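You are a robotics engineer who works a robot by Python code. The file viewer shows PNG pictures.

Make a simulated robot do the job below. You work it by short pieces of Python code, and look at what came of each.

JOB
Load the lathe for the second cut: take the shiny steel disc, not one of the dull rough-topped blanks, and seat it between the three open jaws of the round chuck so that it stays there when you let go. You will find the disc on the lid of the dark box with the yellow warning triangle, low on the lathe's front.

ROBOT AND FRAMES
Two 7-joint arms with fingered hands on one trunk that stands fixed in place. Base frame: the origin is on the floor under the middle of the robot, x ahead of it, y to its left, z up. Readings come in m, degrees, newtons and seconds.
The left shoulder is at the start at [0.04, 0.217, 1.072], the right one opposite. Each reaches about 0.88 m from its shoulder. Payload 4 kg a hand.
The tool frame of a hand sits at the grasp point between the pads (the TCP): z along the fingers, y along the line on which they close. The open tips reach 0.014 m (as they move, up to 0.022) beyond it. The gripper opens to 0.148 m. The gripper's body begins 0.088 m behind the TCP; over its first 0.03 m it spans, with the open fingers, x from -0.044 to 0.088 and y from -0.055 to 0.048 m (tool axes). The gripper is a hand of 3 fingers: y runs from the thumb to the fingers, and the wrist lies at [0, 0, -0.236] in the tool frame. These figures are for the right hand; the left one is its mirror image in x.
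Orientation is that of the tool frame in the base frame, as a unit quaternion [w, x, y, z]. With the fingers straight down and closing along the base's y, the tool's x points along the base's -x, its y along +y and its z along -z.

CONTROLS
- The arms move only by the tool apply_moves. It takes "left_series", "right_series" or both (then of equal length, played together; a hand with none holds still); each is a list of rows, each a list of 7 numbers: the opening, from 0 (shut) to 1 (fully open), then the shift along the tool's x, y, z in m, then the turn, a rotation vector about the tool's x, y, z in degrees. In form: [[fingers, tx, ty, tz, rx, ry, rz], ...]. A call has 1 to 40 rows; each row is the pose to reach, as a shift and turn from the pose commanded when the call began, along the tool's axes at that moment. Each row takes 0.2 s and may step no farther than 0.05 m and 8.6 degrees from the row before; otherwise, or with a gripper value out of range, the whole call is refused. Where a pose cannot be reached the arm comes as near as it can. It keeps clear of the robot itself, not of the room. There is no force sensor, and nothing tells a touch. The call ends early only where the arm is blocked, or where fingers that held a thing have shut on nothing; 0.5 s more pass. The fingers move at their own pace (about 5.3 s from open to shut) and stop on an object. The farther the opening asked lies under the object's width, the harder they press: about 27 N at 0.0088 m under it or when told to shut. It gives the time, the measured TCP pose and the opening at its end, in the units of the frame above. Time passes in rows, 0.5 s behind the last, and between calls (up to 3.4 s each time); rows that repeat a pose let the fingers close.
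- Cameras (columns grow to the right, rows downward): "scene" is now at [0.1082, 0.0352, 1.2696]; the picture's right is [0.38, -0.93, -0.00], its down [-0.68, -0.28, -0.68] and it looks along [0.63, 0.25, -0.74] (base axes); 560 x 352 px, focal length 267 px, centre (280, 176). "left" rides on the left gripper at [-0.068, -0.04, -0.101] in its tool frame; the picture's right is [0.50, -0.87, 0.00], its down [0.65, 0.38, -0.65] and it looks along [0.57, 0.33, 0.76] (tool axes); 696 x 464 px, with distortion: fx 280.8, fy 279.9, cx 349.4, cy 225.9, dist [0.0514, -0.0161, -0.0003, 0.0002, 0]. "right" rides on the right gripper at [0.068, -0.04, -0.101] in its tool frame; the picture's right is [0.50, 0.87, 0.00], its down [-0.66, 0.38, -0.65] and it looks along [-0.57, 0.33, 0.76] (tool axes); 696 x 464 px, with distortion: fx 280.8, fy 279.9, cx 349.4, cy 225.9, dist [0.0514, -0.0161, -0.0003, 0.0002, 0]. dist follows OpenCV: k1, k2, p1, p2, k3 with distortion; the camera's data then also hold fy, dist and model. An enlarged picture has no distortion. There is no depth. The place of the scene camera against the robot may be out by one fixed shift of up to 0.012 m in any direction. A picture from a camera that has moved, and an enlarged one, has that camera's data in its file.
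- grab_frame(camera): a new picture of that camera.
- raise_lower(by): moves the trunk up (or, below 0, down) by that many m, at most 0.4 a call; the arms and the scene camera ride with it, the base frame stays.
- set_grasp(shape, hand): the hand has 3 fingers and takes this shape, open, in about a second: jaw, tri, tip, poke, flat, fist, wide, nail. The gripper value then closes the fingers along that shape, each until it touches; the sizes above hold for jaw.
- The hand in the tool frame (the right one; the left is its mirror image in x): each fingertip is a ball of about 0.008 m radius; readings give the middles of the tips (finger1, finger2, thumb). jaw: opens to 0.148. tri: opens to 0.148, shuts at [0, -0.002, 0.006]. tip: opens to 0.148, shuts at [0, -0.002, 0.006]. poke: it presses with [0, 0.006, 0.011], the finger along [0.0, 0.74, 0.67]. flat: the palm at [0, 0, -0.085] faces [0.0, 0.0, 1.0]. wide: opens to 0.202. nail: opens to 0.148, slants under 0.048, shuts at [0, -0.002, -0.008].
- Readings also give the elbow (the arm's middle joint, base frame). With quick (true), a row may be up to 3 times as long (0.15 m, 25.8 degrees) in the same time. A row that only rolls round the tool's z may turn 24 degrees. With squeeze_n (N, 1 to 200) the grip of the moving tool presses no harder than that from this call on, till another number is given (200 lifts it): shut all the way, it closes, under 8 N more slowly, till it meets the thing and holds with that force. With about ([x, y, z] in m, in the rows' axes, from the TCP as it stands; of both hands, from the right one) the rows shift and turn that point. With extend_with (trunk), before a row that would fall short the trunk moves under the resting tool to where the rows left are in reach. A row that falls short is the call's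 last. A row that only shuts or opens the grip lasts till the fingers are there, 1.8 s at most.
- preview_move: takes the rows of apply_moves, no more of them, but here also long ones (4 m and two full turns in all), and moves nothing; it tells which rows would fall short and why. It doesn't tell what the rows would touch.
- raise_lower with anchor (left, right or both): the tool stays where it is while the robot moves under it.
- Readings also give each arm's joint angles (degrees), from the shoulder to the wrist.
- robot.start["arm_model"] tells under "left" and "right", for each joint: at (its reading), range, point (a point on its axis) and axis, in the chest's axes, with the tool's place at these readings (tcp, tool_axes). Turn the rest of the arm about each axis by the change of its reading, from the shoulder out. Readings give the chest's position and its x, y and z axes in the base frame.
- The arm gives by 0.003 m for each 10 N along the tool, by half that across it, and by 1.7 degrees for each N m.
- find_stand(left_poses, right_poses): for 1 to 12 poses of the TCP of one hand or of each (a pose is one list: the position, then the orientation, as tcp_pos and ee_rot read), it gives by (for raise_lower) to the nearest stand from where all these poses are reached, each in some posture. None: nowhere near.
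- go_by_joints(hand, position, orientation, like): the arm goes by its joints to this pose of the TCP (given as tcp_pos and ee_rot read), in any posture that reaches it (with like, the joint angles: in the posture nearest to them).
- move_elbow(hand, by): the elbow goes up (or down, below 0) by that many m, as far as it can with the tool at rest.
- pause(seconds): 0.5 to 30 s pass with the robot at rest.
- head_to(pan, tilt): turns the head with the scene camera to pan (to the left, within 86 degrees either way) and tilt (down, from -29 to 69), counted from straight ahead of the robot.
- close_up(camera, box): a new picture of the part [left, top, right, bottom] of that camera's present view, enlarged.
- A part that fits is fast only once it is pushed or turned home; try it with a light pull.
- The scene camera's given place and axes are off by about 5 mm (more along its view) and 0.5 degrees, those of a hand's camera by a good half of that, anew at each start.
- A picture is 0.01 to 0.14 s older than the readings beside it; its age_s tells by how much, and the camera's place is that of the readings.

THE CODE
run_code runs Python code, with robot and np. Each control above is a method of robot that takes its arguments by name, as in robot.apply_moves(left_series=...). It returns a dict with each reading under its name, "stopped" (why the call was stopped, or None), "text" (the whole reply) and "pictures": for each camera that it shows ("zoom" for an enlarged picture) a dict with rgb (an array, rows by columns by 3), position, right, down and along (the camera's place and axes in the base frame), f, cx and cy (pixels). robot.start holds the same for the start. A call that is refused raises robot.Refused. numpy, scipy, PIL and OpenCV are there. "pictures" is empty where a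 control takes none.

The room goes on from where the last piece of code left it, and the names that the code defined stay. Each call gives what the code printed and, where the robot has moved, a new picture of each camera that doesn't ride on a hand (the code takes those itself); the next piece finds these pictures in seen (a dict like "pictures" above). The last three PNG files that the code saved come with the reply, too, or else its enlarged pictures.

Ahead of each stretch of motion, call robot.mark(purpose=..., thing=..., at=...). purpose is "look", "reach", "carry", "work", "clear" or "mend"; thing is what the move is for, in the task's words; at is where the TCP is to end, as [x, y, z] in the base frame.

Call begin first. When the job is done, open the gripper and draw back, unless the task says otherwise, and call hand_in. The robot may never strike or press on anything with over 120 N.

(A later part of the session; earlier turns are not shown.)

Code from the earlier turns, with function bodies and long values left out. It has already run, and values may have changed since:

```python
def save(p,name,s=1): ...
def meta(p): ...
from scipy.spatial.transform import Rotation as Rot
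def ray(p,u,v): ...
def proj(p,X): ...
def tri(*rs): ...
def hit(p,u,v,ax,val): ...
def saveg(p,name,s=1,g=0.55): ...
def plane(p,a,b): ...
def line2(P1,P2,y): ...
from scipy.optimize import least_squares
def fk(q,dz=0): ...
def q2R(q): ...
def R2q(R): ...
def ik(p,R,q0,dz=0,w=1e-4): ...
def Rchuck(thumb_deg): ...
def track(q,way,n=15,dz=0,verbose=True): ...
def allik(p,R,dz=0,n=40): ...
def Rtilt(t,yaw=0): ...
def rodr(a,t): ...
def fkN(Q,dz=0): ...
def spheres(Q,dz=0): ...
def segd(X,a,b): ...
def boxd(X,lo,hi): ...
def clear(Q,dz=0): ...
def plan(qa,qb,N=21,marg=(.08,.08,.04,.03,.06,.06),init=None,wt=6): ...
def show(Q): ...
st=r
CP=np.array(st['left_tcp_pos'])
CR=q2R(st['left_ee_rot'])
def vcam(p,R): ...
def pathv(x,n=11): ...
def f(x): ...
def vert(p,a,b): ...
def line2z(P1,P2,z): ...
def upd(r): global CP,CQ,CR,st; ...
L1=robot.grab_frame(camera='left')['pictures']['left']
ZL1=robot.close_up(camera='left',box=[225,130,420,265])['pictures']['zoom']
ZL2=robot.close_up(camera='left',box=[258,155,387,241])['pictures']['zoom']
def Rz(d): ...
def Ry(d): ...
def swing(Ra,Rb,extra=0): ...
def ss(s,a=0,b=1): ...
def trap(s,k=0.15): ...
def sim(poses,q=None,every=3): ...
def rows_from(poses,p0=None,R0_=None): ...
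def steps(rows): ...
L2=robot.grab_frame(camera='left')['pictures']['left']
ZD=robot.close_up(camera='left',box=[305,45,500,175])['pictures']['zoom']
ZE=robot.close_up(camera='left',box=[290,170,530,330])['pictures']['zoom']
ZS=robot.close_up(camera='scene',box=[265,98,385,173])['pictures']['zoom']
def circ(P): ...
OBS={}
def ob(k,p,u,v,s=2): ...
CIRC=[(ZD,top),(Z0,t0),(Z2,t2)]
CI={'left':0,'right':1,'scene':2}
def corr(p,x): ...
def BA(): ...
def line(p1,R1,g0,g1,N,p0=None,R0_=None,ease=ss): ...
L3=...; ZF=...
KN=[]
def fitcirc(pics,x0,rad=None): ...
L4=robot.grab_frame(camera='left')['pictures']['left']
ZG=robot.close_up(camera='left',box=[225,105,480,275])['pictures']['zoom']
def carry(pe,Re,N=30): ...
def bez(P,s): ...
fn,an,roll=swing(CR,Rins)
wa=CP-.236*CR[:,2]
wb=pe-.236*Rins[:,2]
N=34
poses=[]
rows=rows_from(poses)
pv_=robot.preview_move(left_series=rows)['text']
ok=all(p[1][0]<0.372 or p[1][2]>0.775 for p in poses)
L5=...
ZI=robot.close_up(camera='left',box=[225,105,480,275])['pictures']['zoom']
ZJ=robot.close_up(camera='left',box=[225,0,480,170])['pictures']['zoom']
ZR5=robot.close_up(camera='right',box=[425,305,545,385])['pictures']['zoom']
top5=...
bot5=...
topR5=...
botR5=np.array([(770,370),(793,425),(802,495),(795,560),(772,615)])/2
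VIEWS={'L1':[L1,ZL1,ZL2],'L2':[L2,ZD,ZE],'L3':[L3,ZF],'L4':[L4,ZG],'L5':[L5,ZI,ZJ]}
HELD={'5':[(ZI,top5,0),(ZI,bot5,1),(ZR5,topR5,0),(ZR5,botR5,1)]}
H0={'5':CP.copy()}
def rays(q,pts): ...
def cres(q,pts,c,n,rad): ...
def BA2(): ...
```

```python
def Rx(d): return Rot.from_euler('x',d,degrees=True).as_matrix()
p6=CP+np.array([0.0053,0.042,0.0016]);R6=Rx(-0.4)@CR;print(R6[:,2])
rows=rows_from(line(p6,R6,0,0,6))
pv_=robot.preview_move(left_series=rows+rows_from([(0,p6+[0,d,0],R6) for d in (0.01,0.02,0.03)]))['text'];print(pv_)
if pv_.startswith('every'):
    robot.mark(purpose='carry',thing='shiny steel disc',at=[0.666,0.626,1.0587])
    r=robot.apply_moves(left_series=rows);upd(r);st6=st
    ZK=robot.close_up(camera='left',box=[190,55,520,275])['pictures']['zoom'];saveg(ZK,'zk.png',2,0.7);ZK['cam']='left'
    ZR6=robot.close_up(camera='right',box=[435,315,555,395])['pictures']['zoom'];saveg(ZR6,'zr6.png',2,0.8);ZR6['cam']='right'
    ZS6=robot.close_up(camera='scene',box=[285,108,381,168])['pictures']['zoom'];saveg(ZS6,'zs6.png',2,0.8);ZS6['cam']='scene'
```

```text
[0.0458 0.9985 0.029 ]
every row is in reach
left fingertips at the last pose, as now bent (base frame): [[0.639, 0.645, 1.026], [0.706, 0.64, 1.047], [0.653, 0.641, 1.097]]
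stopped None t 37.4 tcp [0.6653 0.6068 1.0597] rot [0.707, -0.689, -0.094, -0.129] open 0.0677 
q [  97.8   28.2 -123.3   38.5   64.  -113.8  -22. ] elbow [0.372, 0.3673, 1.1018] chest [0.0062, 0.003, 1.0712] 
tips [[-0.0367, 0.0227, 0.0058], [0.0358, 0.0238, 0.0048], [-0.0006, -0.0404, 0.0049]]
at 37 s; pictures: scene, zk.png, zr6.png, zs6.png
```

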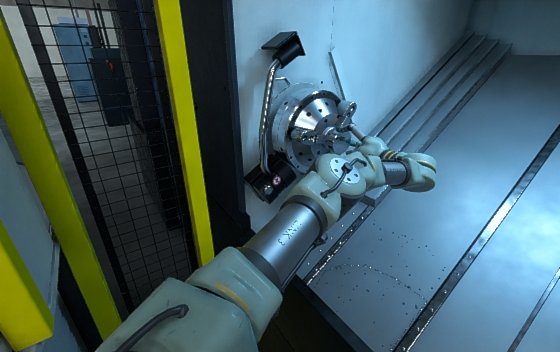

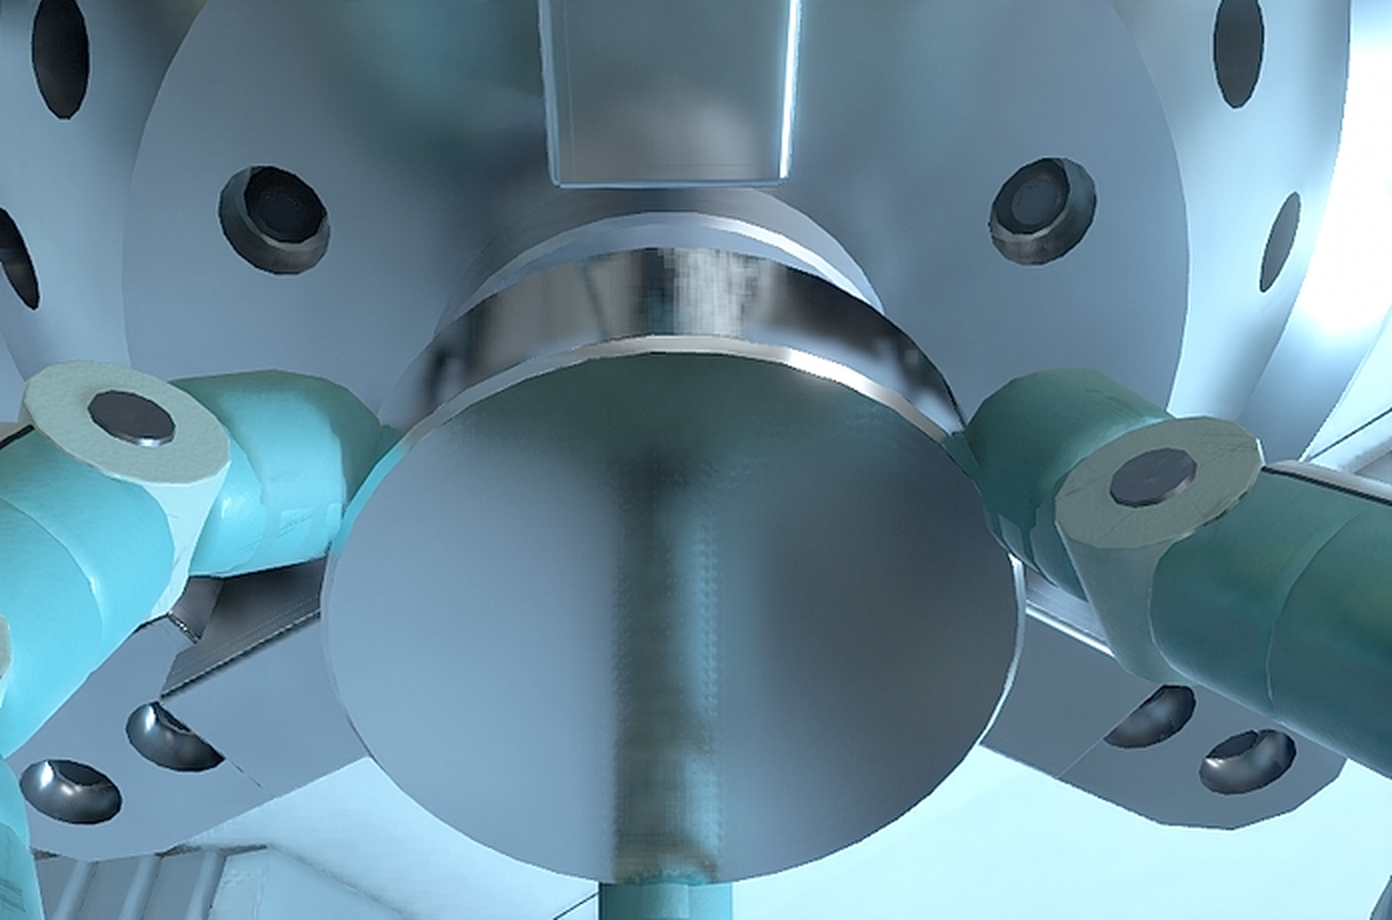

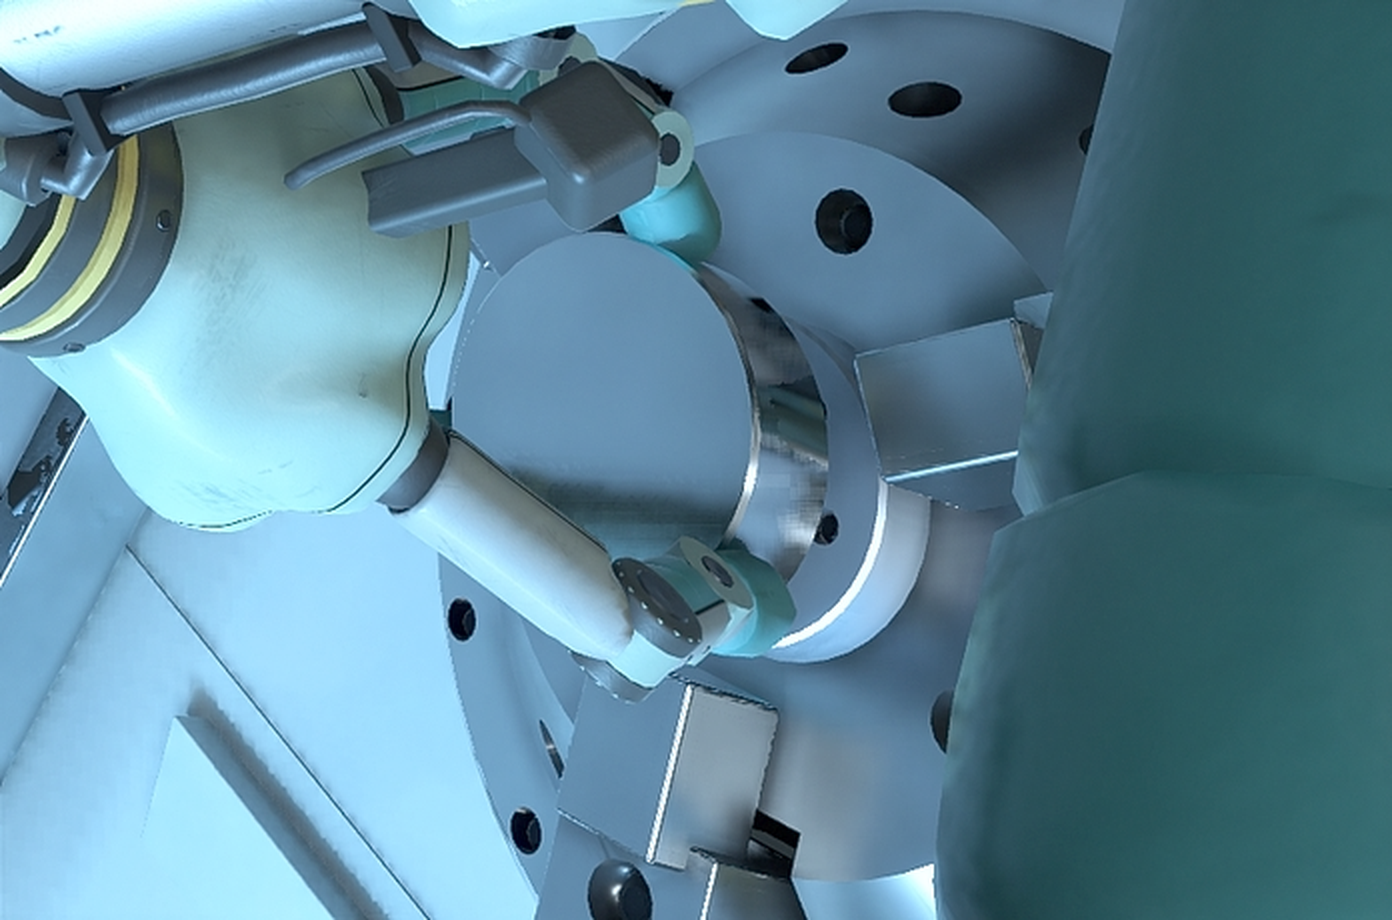

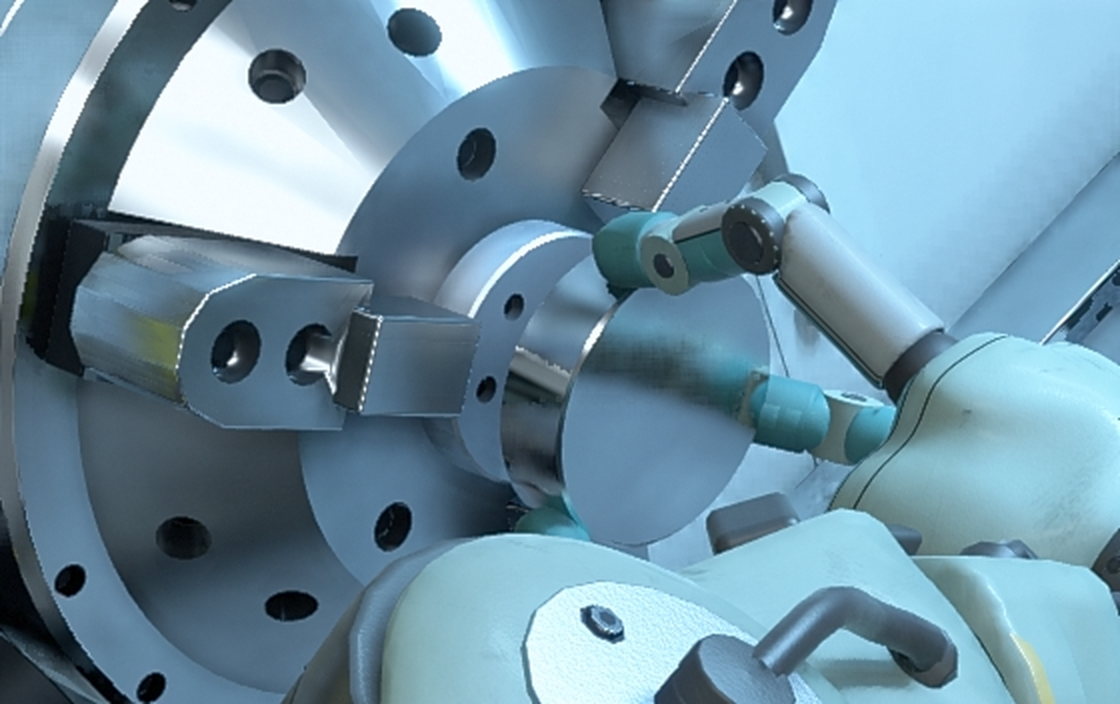

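```python
for k,a in {'f2':(274,220),'f3':(1043,211),'near_i2':(558,183),'near_i1':(783,181),'lowbolt':(71,792),'upbolt':(1248,762),'low_o2':(163,697),'low_o1':(261,786),'up_o1':(1058,776)}.items(): ob(k,ZK,*a)
top6=np.array([(320,610),(330,552),(405,437),(470,389),(560,351),(650,335),(720,336),(792,348),(880,385),(948,434),(1025,610),(1018,665),(985,740),(930,800),(850,852),(735,882),(598,881),(520,860),(440,822),(368,755),(333,685)])/2
bot6=np.array([(378,415),(440,330),(500,290),(560,264),(620,250),(680,247),(740,254),(800,272),(880,313),(935,372),(965,425)])/2
tR6=np.array([(453,395),(464,335),(497,280),(550,243),(615,232),(665,250),(715,293),(745,355),(756,420),(750,480),(727,535)])/2
bR6=np.array([(792,328),(818,385),(828,450),(820,520),(795,572)])/2
tS6=np.array([(620,297),(583,352),(562,410),(558,460),(568,505),(600,538),(640,545),(680,530),(720,495),(750,445),(770,360),(760,300)])/2
bS6=np.array([(590,256),(550,292),(515,348),(503,400),(502,450),(515,490)])/2
for k,a in {'f2':(844,221),'near_i2':(857,355),'near_i1':(887,479),'up_i2':(690,685),'up_o2':(651,860),'up_o1':(559,811),'near_o2':(1014,320)}.items(): ob(k,ZR6,*a)
for k,a in {'f2':(953,332),'near_i2':(966,466),'near_i1':(996,590),'up_i2':(799,796),'h2':(835,471),'h3':(920,522),'h4':(931,636),'h5':(855,695)}.items(): ob(k,ZR5,*a)
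for k,a in {'f2':(393,526),'f3':(476,153),'h4':(514,307),'h3':(486,389),'nearbolt':(236,351),'near_i1':(479,323),'near_i2':(459,416)}.items(): ob(k,ZS6,*a)
VIEWS.update({'L6':[ZK],'R5':[ZR5],'R6':[ZR6],'S6':[ZS6]})
HELD['6']=[(ZK,top6,0),(ZK,bot6,1),(ZR6,tR6,0),(ZR6,bR6,1),(ZS6,tS6,0),(ZS6,bS6,1)];H0['6']=CP.copy()
XB2,FB,H,C,B,camc=BA2()
for k in ('f1','f2','f3','low_b2','up_b2'): print(k,FB[k])
```

```text
cost 124.3678534408775 536
left [-0.0017 -0.0005  0.0015] [ 0.0431  0.0808 -0.2767]
right [-0.0001  0.0048  0.0083] [ 0.1072 -0.0485 -0.1708]
scene [-0.0031 -0.002   0.0023] [-0.4764 -0.0358 -0.1956]
disc [0.3708 0.0261 0.5921 0.0373 0.0203] [0.0008 0.0009 0.0017 0.0002 0.0002]
held {'5': array([0.6617, 0.5651, 1.0542, 0.0141, 0.0106]), '6': array([0.6665, 0.608 , 1.0559, 0.0169, 0.017 ])}
jaw centre [0.6686 0.6388 1.0559] boss [0.6683 0.6512 1.0561] [0.0422, 0.0425, 0.0421] normals [0.0055 1.     0.0042] [0.0024 1.     0.0015] [ 0.0007 -1.     -0.0079]
f1 [0.7241 0.6655 1.0441]
f2 [0.6305 0.6658 1.0134]
f3 [0.6504 0.6656 1.1103]
low_b2 [0.6707 0.6639 1.0121]
up_b2 [0.6874 0.6631 1.0955]
at 37 s; pictures: none, as the robot has not moved
```

```python
p7=CP+np.array([0.0014,0.026,-0.0003]);R7=Rx(-0.6)@CR
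rows=rows_from(line(p7,R7,0,0,8,ease=lambda s:np.sin(s*np.pi/2)))
pv_=robot.preview_move(left_series=rows)['text'];print(pv_)
def look3(tag):
    a=robot.close_up(camera='left',box=[190,55,520,275])['pictures']['zoom'];saveg(a,'zl%s.png'%tag,2,0.7);a['cam']='left'
    b=robot.close_up(camera='right',box=[435,315,555,395])['pictures']['zoom'];saveg(b,'zr%s.png'%tag,2,0.8);b['cam']='right'
    c=robot.close_up(camera='scene',box=[285,108,381,168])['pictures']['zoom'];saveg(c,'zs%s.png'%tag,2,0.8);c['cam']='scene'
    return a,b,c
if pv_.startswith('every'):
    robot.mark(purpose='work',thing='shiny steel disc in the chuck jaws',at=[0.6667,0.629,1.059])
    r=robot.apply_moves(left_series=rows);upd(r);st7=st
    V7=look3('7')
```

```text
every row is in reach
left fingertips at the last pose, as now bent (base frame): [[0.64, 0.64, 1.025], [0.708, 0.636, 1.047], [0.654, 0.637, 1.096]]
stopped None t 39.3 tcp [0.6681 0.6293 1.0589] rot [0.704, -0.693, -0.093, -0.127] open 0.0677 
q [  96.3   27.1 -124.    30.4   61.  -104.8  -28.5] elbow [0.3742, 0.3585, 1.0939] chest [0.0055, 0.0013, 1.0709] 
tips [[-0.036, 0.0244, 0.0059], [0.0358, 0.0238, 0.0048], [-0.0006, -0.0404, 0.0049]]
at 39 s; pictures: scene, zl7.png, zr7.png, zs7.png
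```

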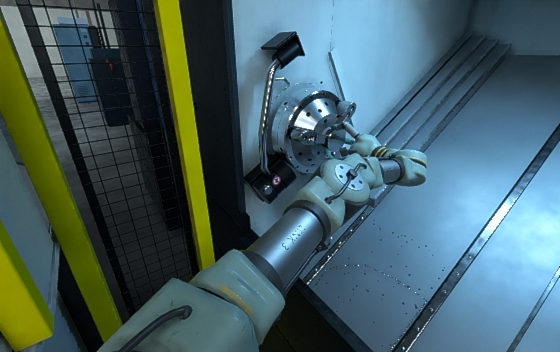

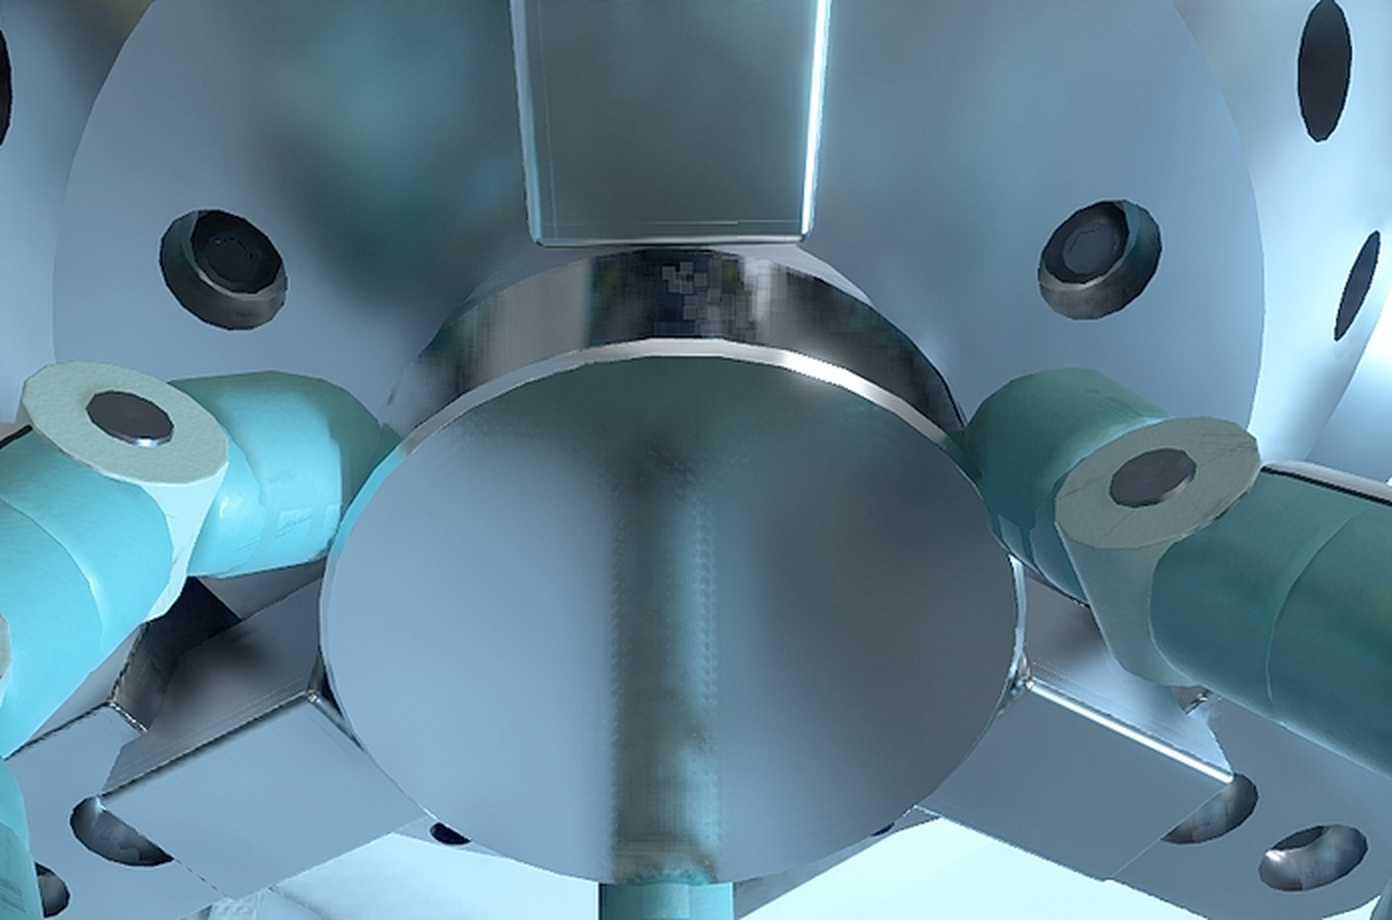

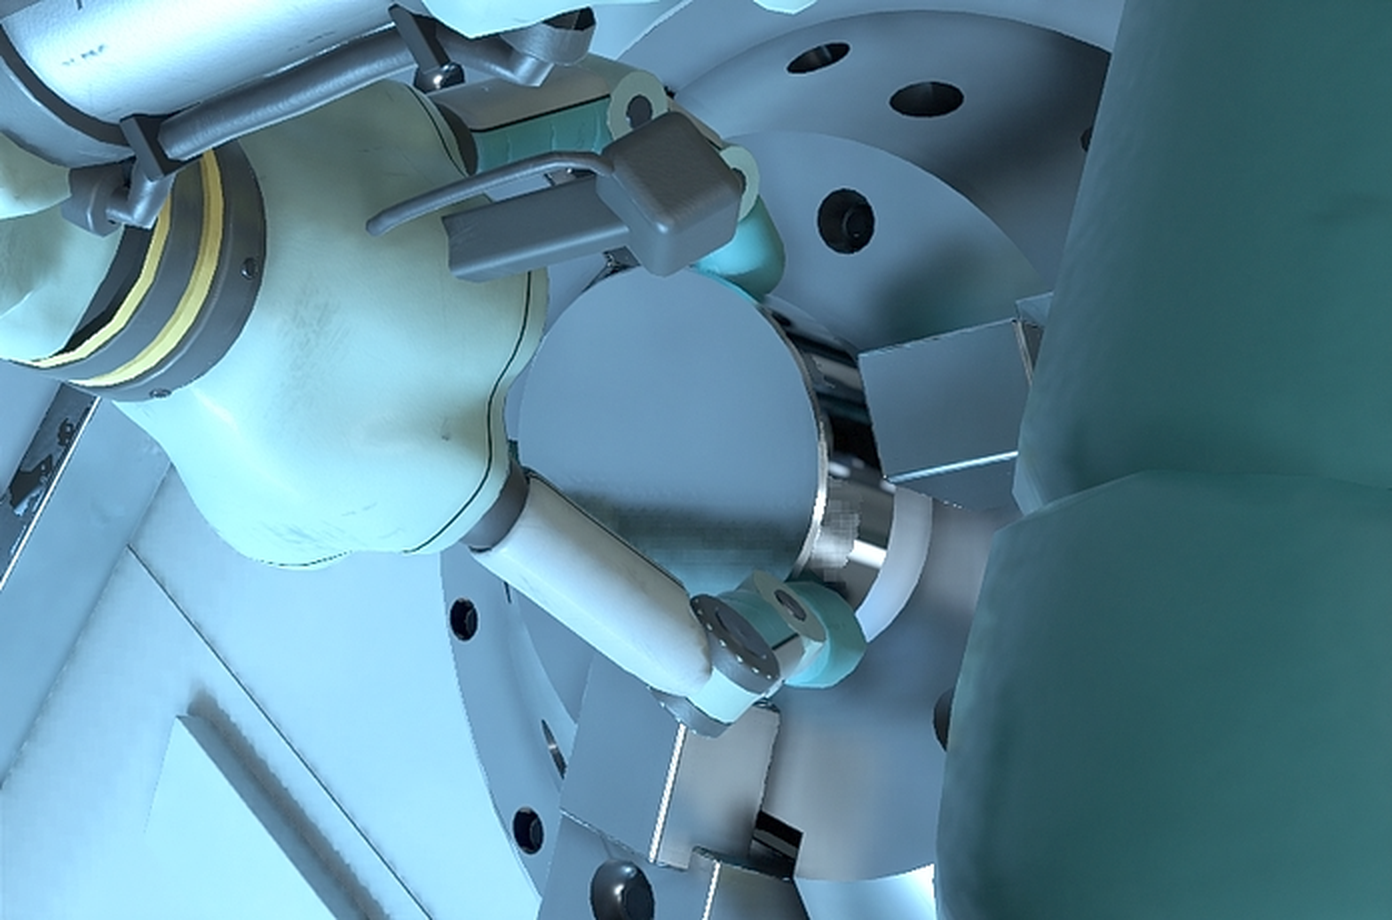

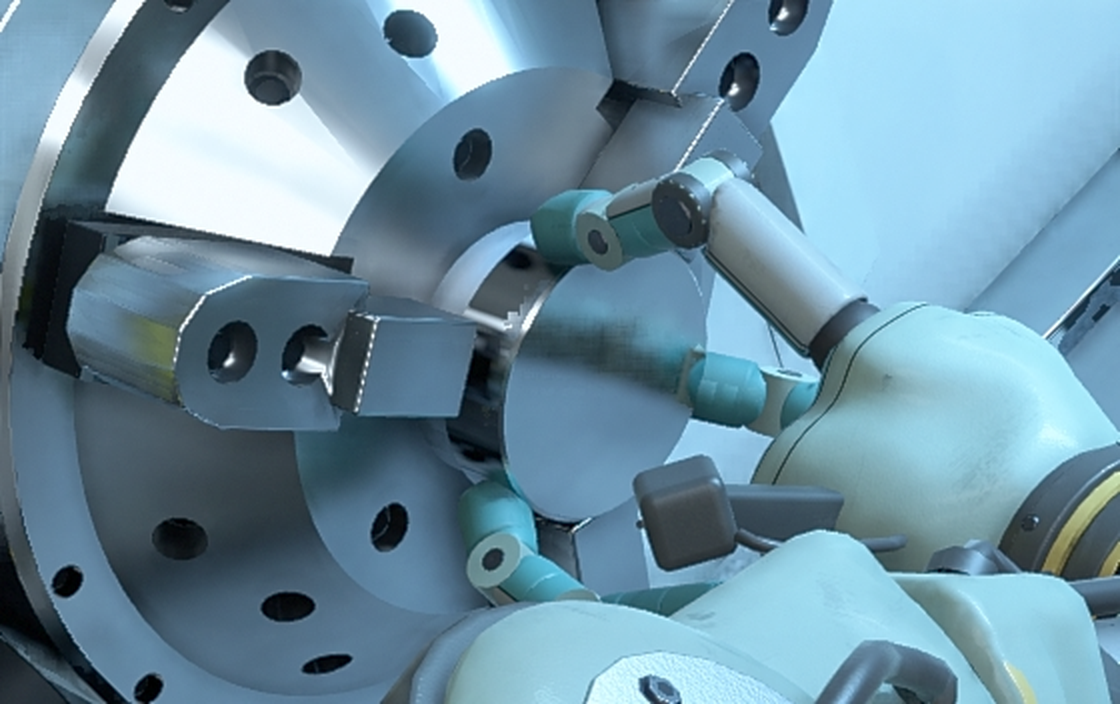

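```python
a,b,c=V7
for k,uv in {'f2':(224,269),'f3':(1099,260),'near_i2':(536,243),'near_i1':(805,239),'low_i2':(311,695),'low_o2':(101,798),'up_i2':(1030,683),'up_o2':(1231,780),'up_o1':(1108,880),'upbolt':(1313,857)}.items(): ob(k,a,*uv)
for k,uv in {'f2':(846,221),'near_i2':(859,355),'near_i1':(889,479),'up_o2':(653,860),'up_o1':(561,811),'near_o2':(1016,320)}.items(): ob(k,b,*uv)
for k,uv in {'f2':(390,526),'f3':(472,154),'nearbolt':(232,351),'near_i1':(476,324),'near_i2':(456,417)}.items(): ob(k,c,*uv)
t7=np.array([(320,615),(330,557),(402,441),(470,392),(565,352),(650,339),(720,339),(785,349),(880,387),(948,437),(1025,612),(1018,667),(985,741),(916,810),(850,853),(735,883),(598,882),(520,862),(440,823),(362,750),(330,680)])/2
b7=np.array([(380,415),(440,332),(500,292),(560,266),(620,251),(680,248),(740,255),(800,273),(880,314),(935,373),(965,427)])/2
tR=np.array([(520,425),(532,365),(565,310),(620,273),(760,305),(795,350),(818,405),(826,460),(820,520),(798,572)])/2
bR=np.array([(895,490),(890,545),(877,585),(858,612)])/2
tS=np.array([(560,275),(525,325),(505,380),(499,430),(506,475),(535,513),(572,522),(620,505),(675,445),(692,410),(706,330),(700,285)])/2
bS=np.array([(528,235),(495,266),(467,305),(446,420),(456,465)])/2
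VIEWS.update({'L7':[a],'R7':[b],'S7':[c]})
HELD['7']=[(a,t7,0),(a,b7,1),(b,tR,0),(b,bR,1),(c,tS,0),(c,bS,1)];H0['7']=CP.copy()
XB2,FB,H,C,B,camc=BA2()
for j in('low','up','near'):
    m=(FB[j+'_i1']+FB[j+'_i2'])/2-C;print(j,np.degrees(np.arctan2(m[2],m[0])))
```

```text
cost 144.81154684886627 659
left [-0.0017 -0.0002  0.0014] [ 0.1031  0.06   -0.2673]
right [-0.0002  0.005   0.0084] [ 0.1264 -0.0543 -0.1503]
scene [-0.0035 -0.0021  0.002 ] [-0.4982  0.0118 -0.1878]
disc [0.3707 0.0261 0.5923 0.0373 0.0203] [0.0008 0.0009 0.0017 0.0002 0.0002]
held {'5': array([0.6618, 0.5647, 1.0543, 0.0138, 0.0108]), '6': array([0.6665, 0.6075, 1.056 , 0.0167, 0.0168]), '7': array([0.6693, 0.63  , 1.056 , 0.0096, 0.0093])}
jaw centre [0.6685 0.6381 1.0561] boss [0.6682 0.6506 1.0563] [0.0421, 0.0424, 0.042] normals [0.0072 1.     0.0034] [ 0.0039  1.     -0.0033] [-0.0002 -1.     -0.0061]
low -72.38541956880609
up 48.06672464324493
near 168.2269860168001
at 39 s; pictures: none, as the robot has not moved
```

```python
p8=CP+np.array([-0.007,0.0,-0.008])
rows=rows_from(line(p8,CR,0,0,5))
robot.mark(purpose='work',thing='shiny steel disc in the chuck jaws',at=p8.tolist())
r=robot.apply_moves(left_series=rows);upd(r);st8=st
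V8=look3('8')
```

```text
stopped None t 40.5 tcp [0.6615 0.6295 1.051 ] rot [0.705, -0.691, -0.093, -0.129] open 0.0677 
q [  96.9   29.6 -123.5   36.5   61.5 -109.   -24.4] elbow [0.3684, 0.3769, 1.0945] chest [0.0053, 0.001, 1.071] 
tips [[-0.0351, 0.0237, 0.0065], [0.0358, 0.0238, 0.0048], [-0.0006, -0.0404, 0.0049]]
at 41 s; pictures: scene, zl8.png, zr8.png, zs8.png
```

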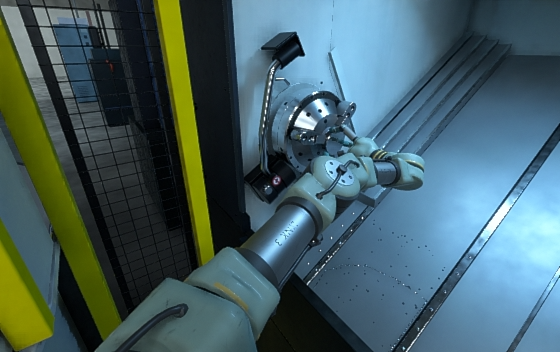

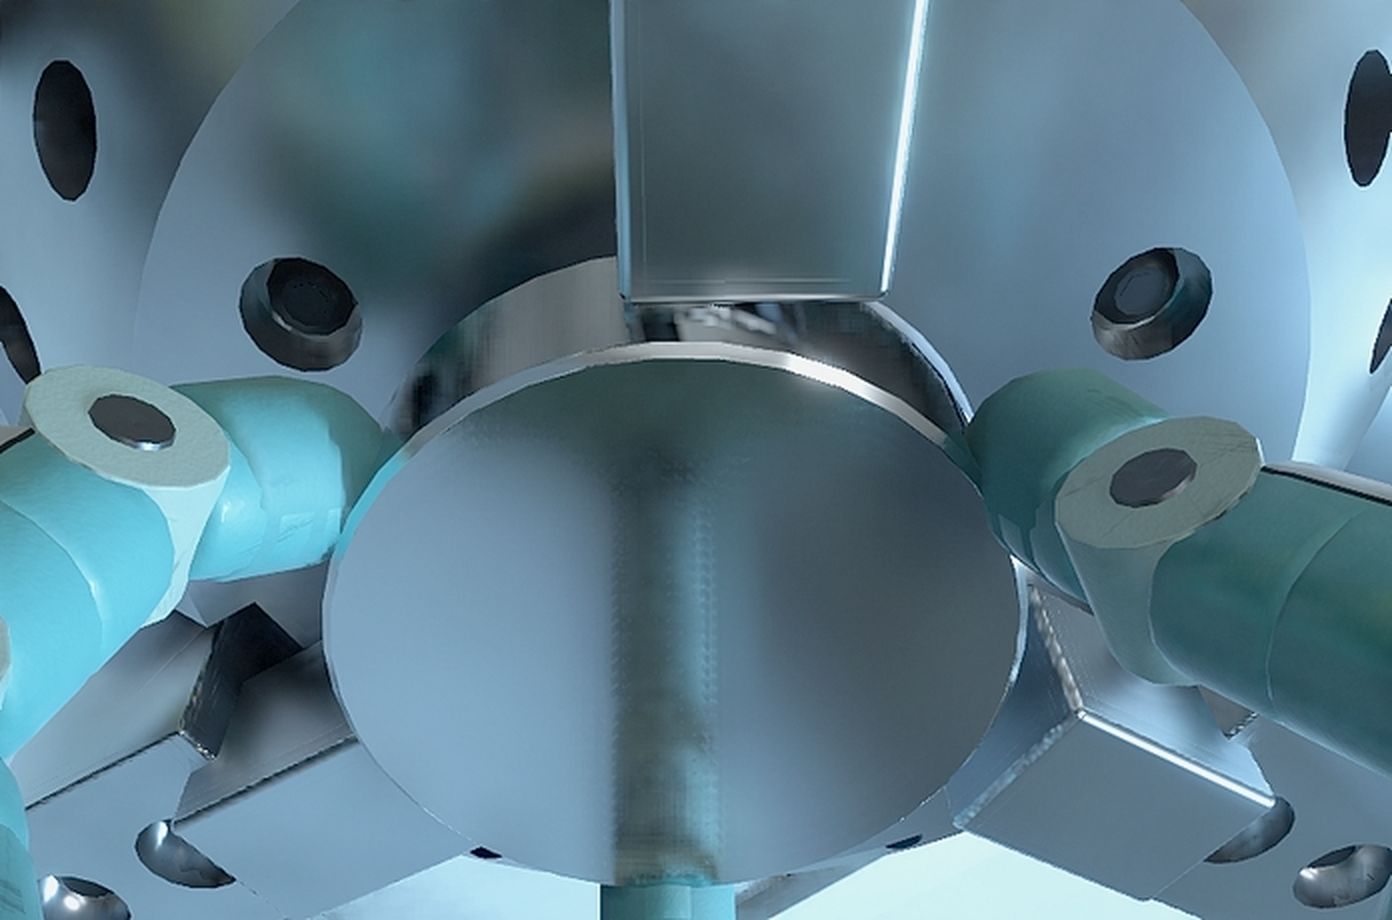

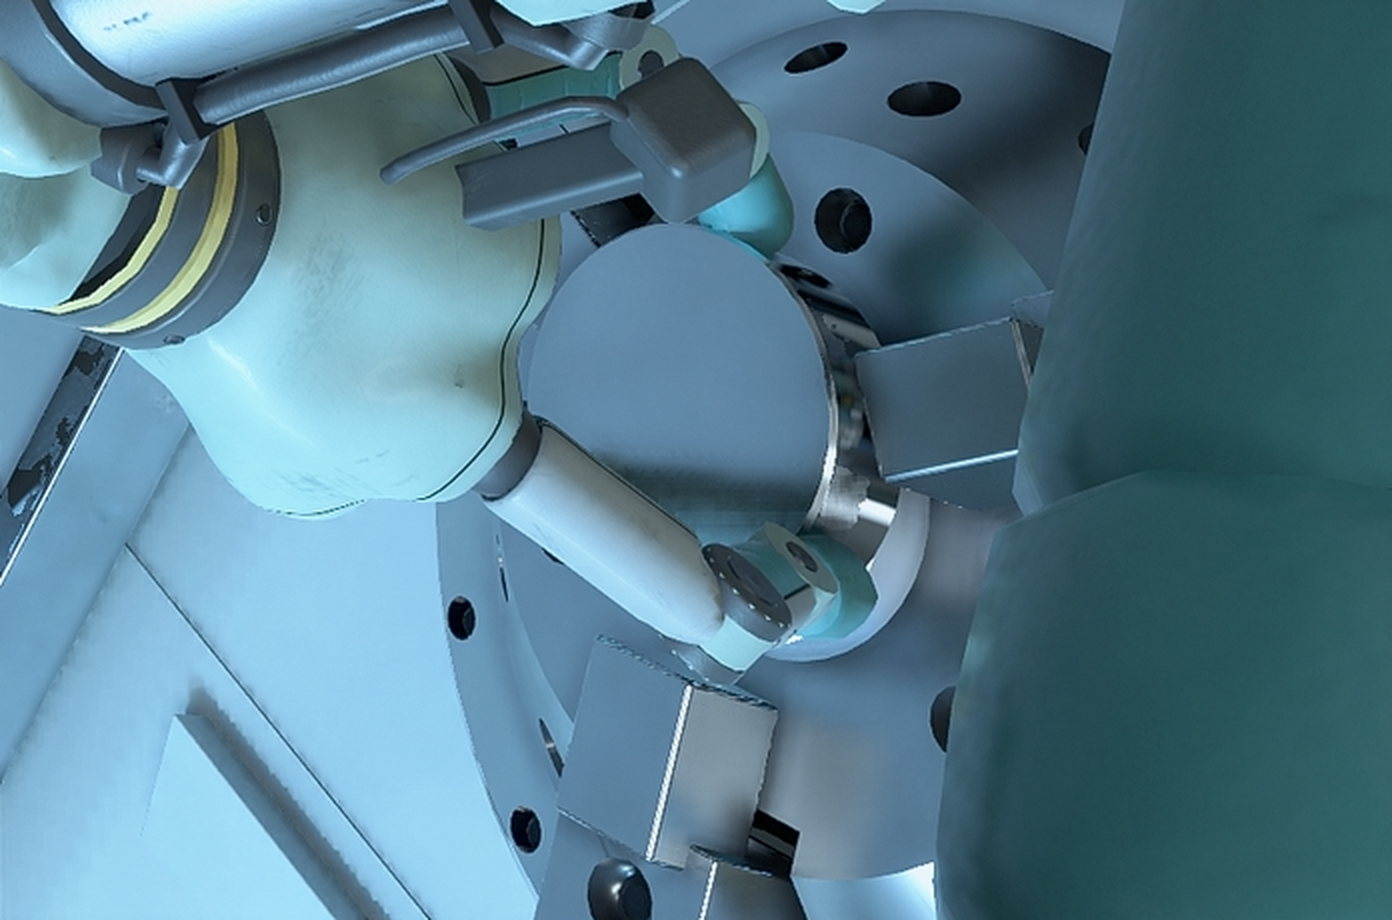

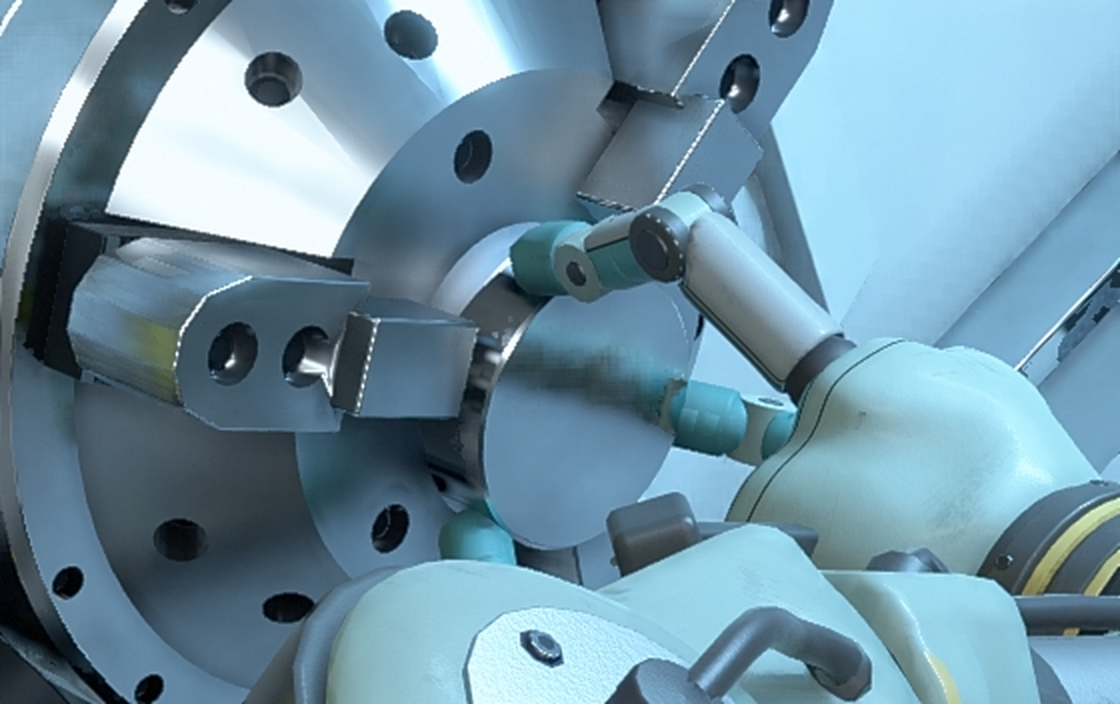

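```python
a,b,c=V8
for k,uv in {'f2':(301,313),'f3':(1152,303),'near_i2':(626,299),'near_i1':(885,295),'low_o2':(174,825),'up_i2':(1082,714),'up_i1':(958,824),'up_o2':(1274,804),'up_o1':(1147,900),'upbolt':(1346,876)}.items(): ob(k,a,*uv)
for k,uv in {'f2':(843,220),'near_i2':(856,354),'near_i1':(886,478),'up_o2':(651,859),'up_o1':(558,810),'near_o2':(1013,319),'up_i1':(600,635),'up_i2':(689,684)}.items(): ob(k,b,*uv)
for k,uv in {'f2':(390,528),'f3':(473,156),'nearbolt':(232,353),'near_i1':(476,326),'near_i2':(456,419)}.items(): ob(k,c,*uv)
t8=np.array([(323,618),(333,560),(404,444),(470,396),(565,356),(650,342),(720,342),(788,352),(880,389),(948,437),(1028,612),(1020,667),(988,741),(920,810),(850,855),(735,885),(601,884),(520,863),(440,823),(357,738),(330,675)])/2
b8=np.array([(382,417),(440,336),(500,295),(560,268),(615,256),(880,313),(937,373),(967,427)])/2
tR=np.array([(528,385),(541,320),(575,265),(620,232),(660,223),(775,263),(808,310),(830,365),(837,420),(830,475),(808,526)])/2
bR=np.array([(845,296),(878,340),(897,510),(885,545),(870,566)])/2
tS=np.array([(542,302),(508,350),(487,405),(481,460),(490,505),(517,540),(555,550),(600,534),(657,475),(675,440),(688,355),(683,312)])/2
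bS=np.array([(510,258),(475,290),(456,315),(423,425),(428,465)])/2
VIEWS.update({'L8':[a],'R8':[b],'S8':[c]})
HELD['8']=[(a,t8,0),(a,b8,1),(b,tR,0),(b,bR,1),(c,tS,0),(c,bS,1)];H0['8']=CP.copy()
XB2,FB,H,C,B,camc=BA2()
for k in '78':
  for j in('low','up','near'):
    m=(FB[j+'_i1']+FB[j+'_i2'])/2;u=m-C;u[1]=0;u/=np.linalg.norm(u);print(k,j,'gap to bevel line',round((m-H[k][:3])@u-XB2[24],4))
z=robot.close_up(camera='left',box=[305,100,425,180])['pictures']['zoom'];saveg(z,'zz.png',2,0.7)
```

```text
cost 167.34695433979732 785
left [-0.0016  0.0001  0.0012] [ 0.1645  0.0469 -0.3026]
right [-0.0001  0.005   0.0085] [ 0.131  -0.0645 -0.1359]
scene [-0.0034 -0.002   0.0019] [-0.5079  0.0313 -0.1709]
disc [0.3707 0.026  0.5923 0.0374 0.0204] [0.0008 0.0009 0.0016 0.0001 0.0001]
held {'5': array([0.6619, 0.5644, 1.0543, 0.0135, 0.0112]), '6': array([0.6666, 0.607 , 1.056 , 0.016 , 0.0172]), '7': array([0.6694, 0.6295, 1.0561, 0.0089, 0.0096]), '8': array([0.6627, 0.6291, 1.05  , 0.0124, 0.0073])}
jaw centre [0.6683 0.6374 1.0563] boss [0.6681 0.6499 1.0564] [0.0421, 0.0423, 0.0418] normals [0.009 1.    0.003] [ 0.0051  1.     -0.0021] [-0.0005 -1.     -0.0056]
7 low gap to bevel line 0.0043
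7 up gap to bevel line 0.0044
7 near gap to bevel line 0.0055
8 low gap to bevel line 0.0005
8 up gap to bevel line 0.0133
8 near gap to bevel line 0.0002
at 41 s; pictures: zz.png
```

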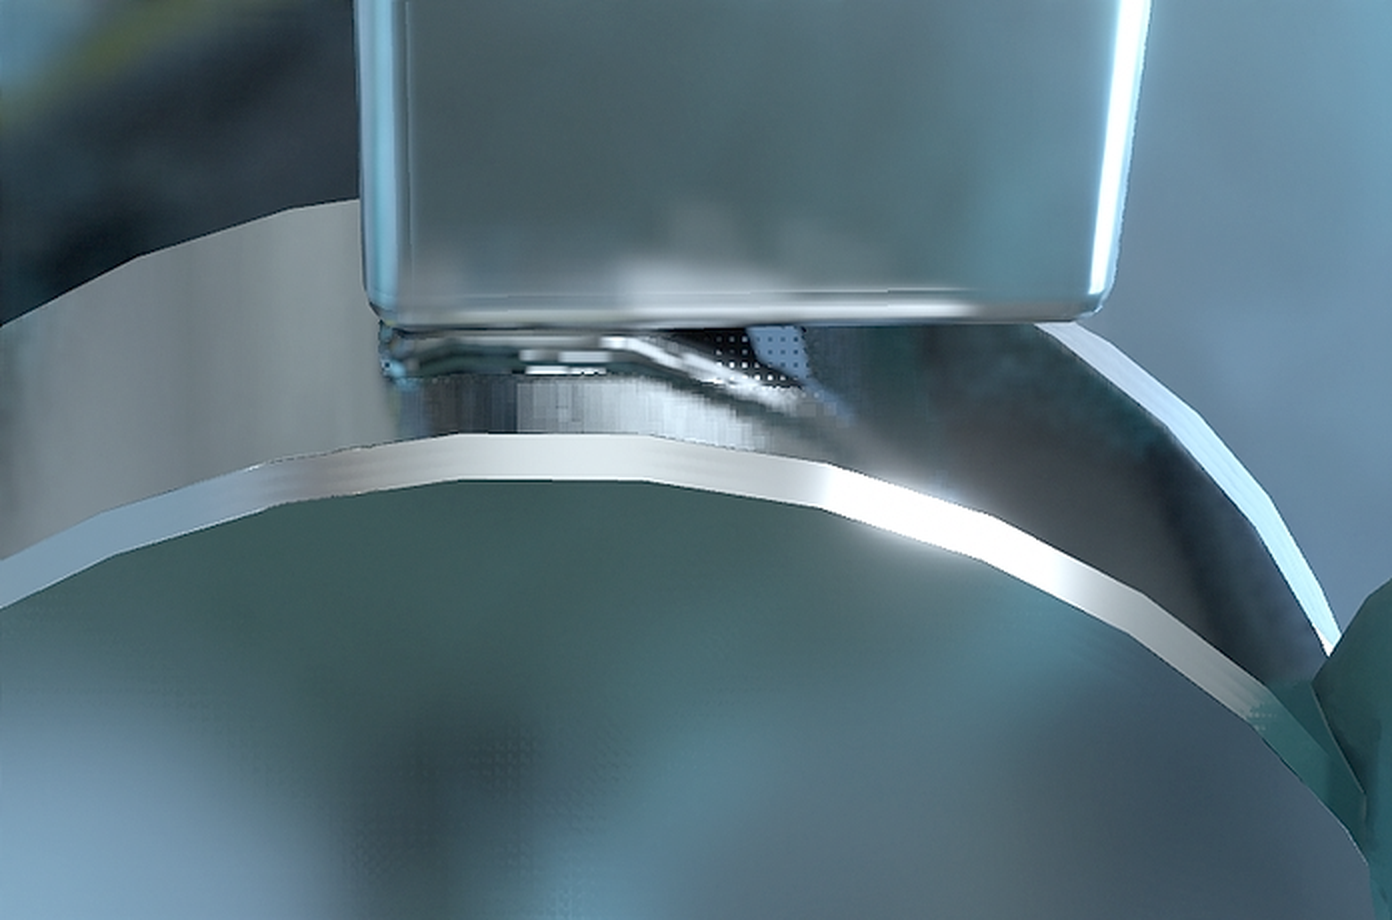

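```python
robot.mark(purpose='clear',thing='shiny steel disc',at=CP.tolist())
r=robot.apply_moves(left_series=[[0.60,0,0,0,0,0,0]]);upd(r);st9=st
V9=look3('9')
```

```text
stopped None t 42.5 tcp [0.6586 0.6323 1.049 ] rot [0.702, -0.694, -0.095, -0.131] open 0.0884 
q [  96.7   29.8 -123.4   36.4   61.4 -108.6  -24.2] elbow [0.3694, 0.3746, 1.0934] chest [0.0061, 0.0026, 1.0704] 
tips [[-0.0445, 0.026, 0.0062], [0.0456, 0.0259, 0.0059], [-0.0009, -0.0522, 0.0053]]
at 42 s; pictures: scene, zl9.png, zr9.png, zs9.png
```

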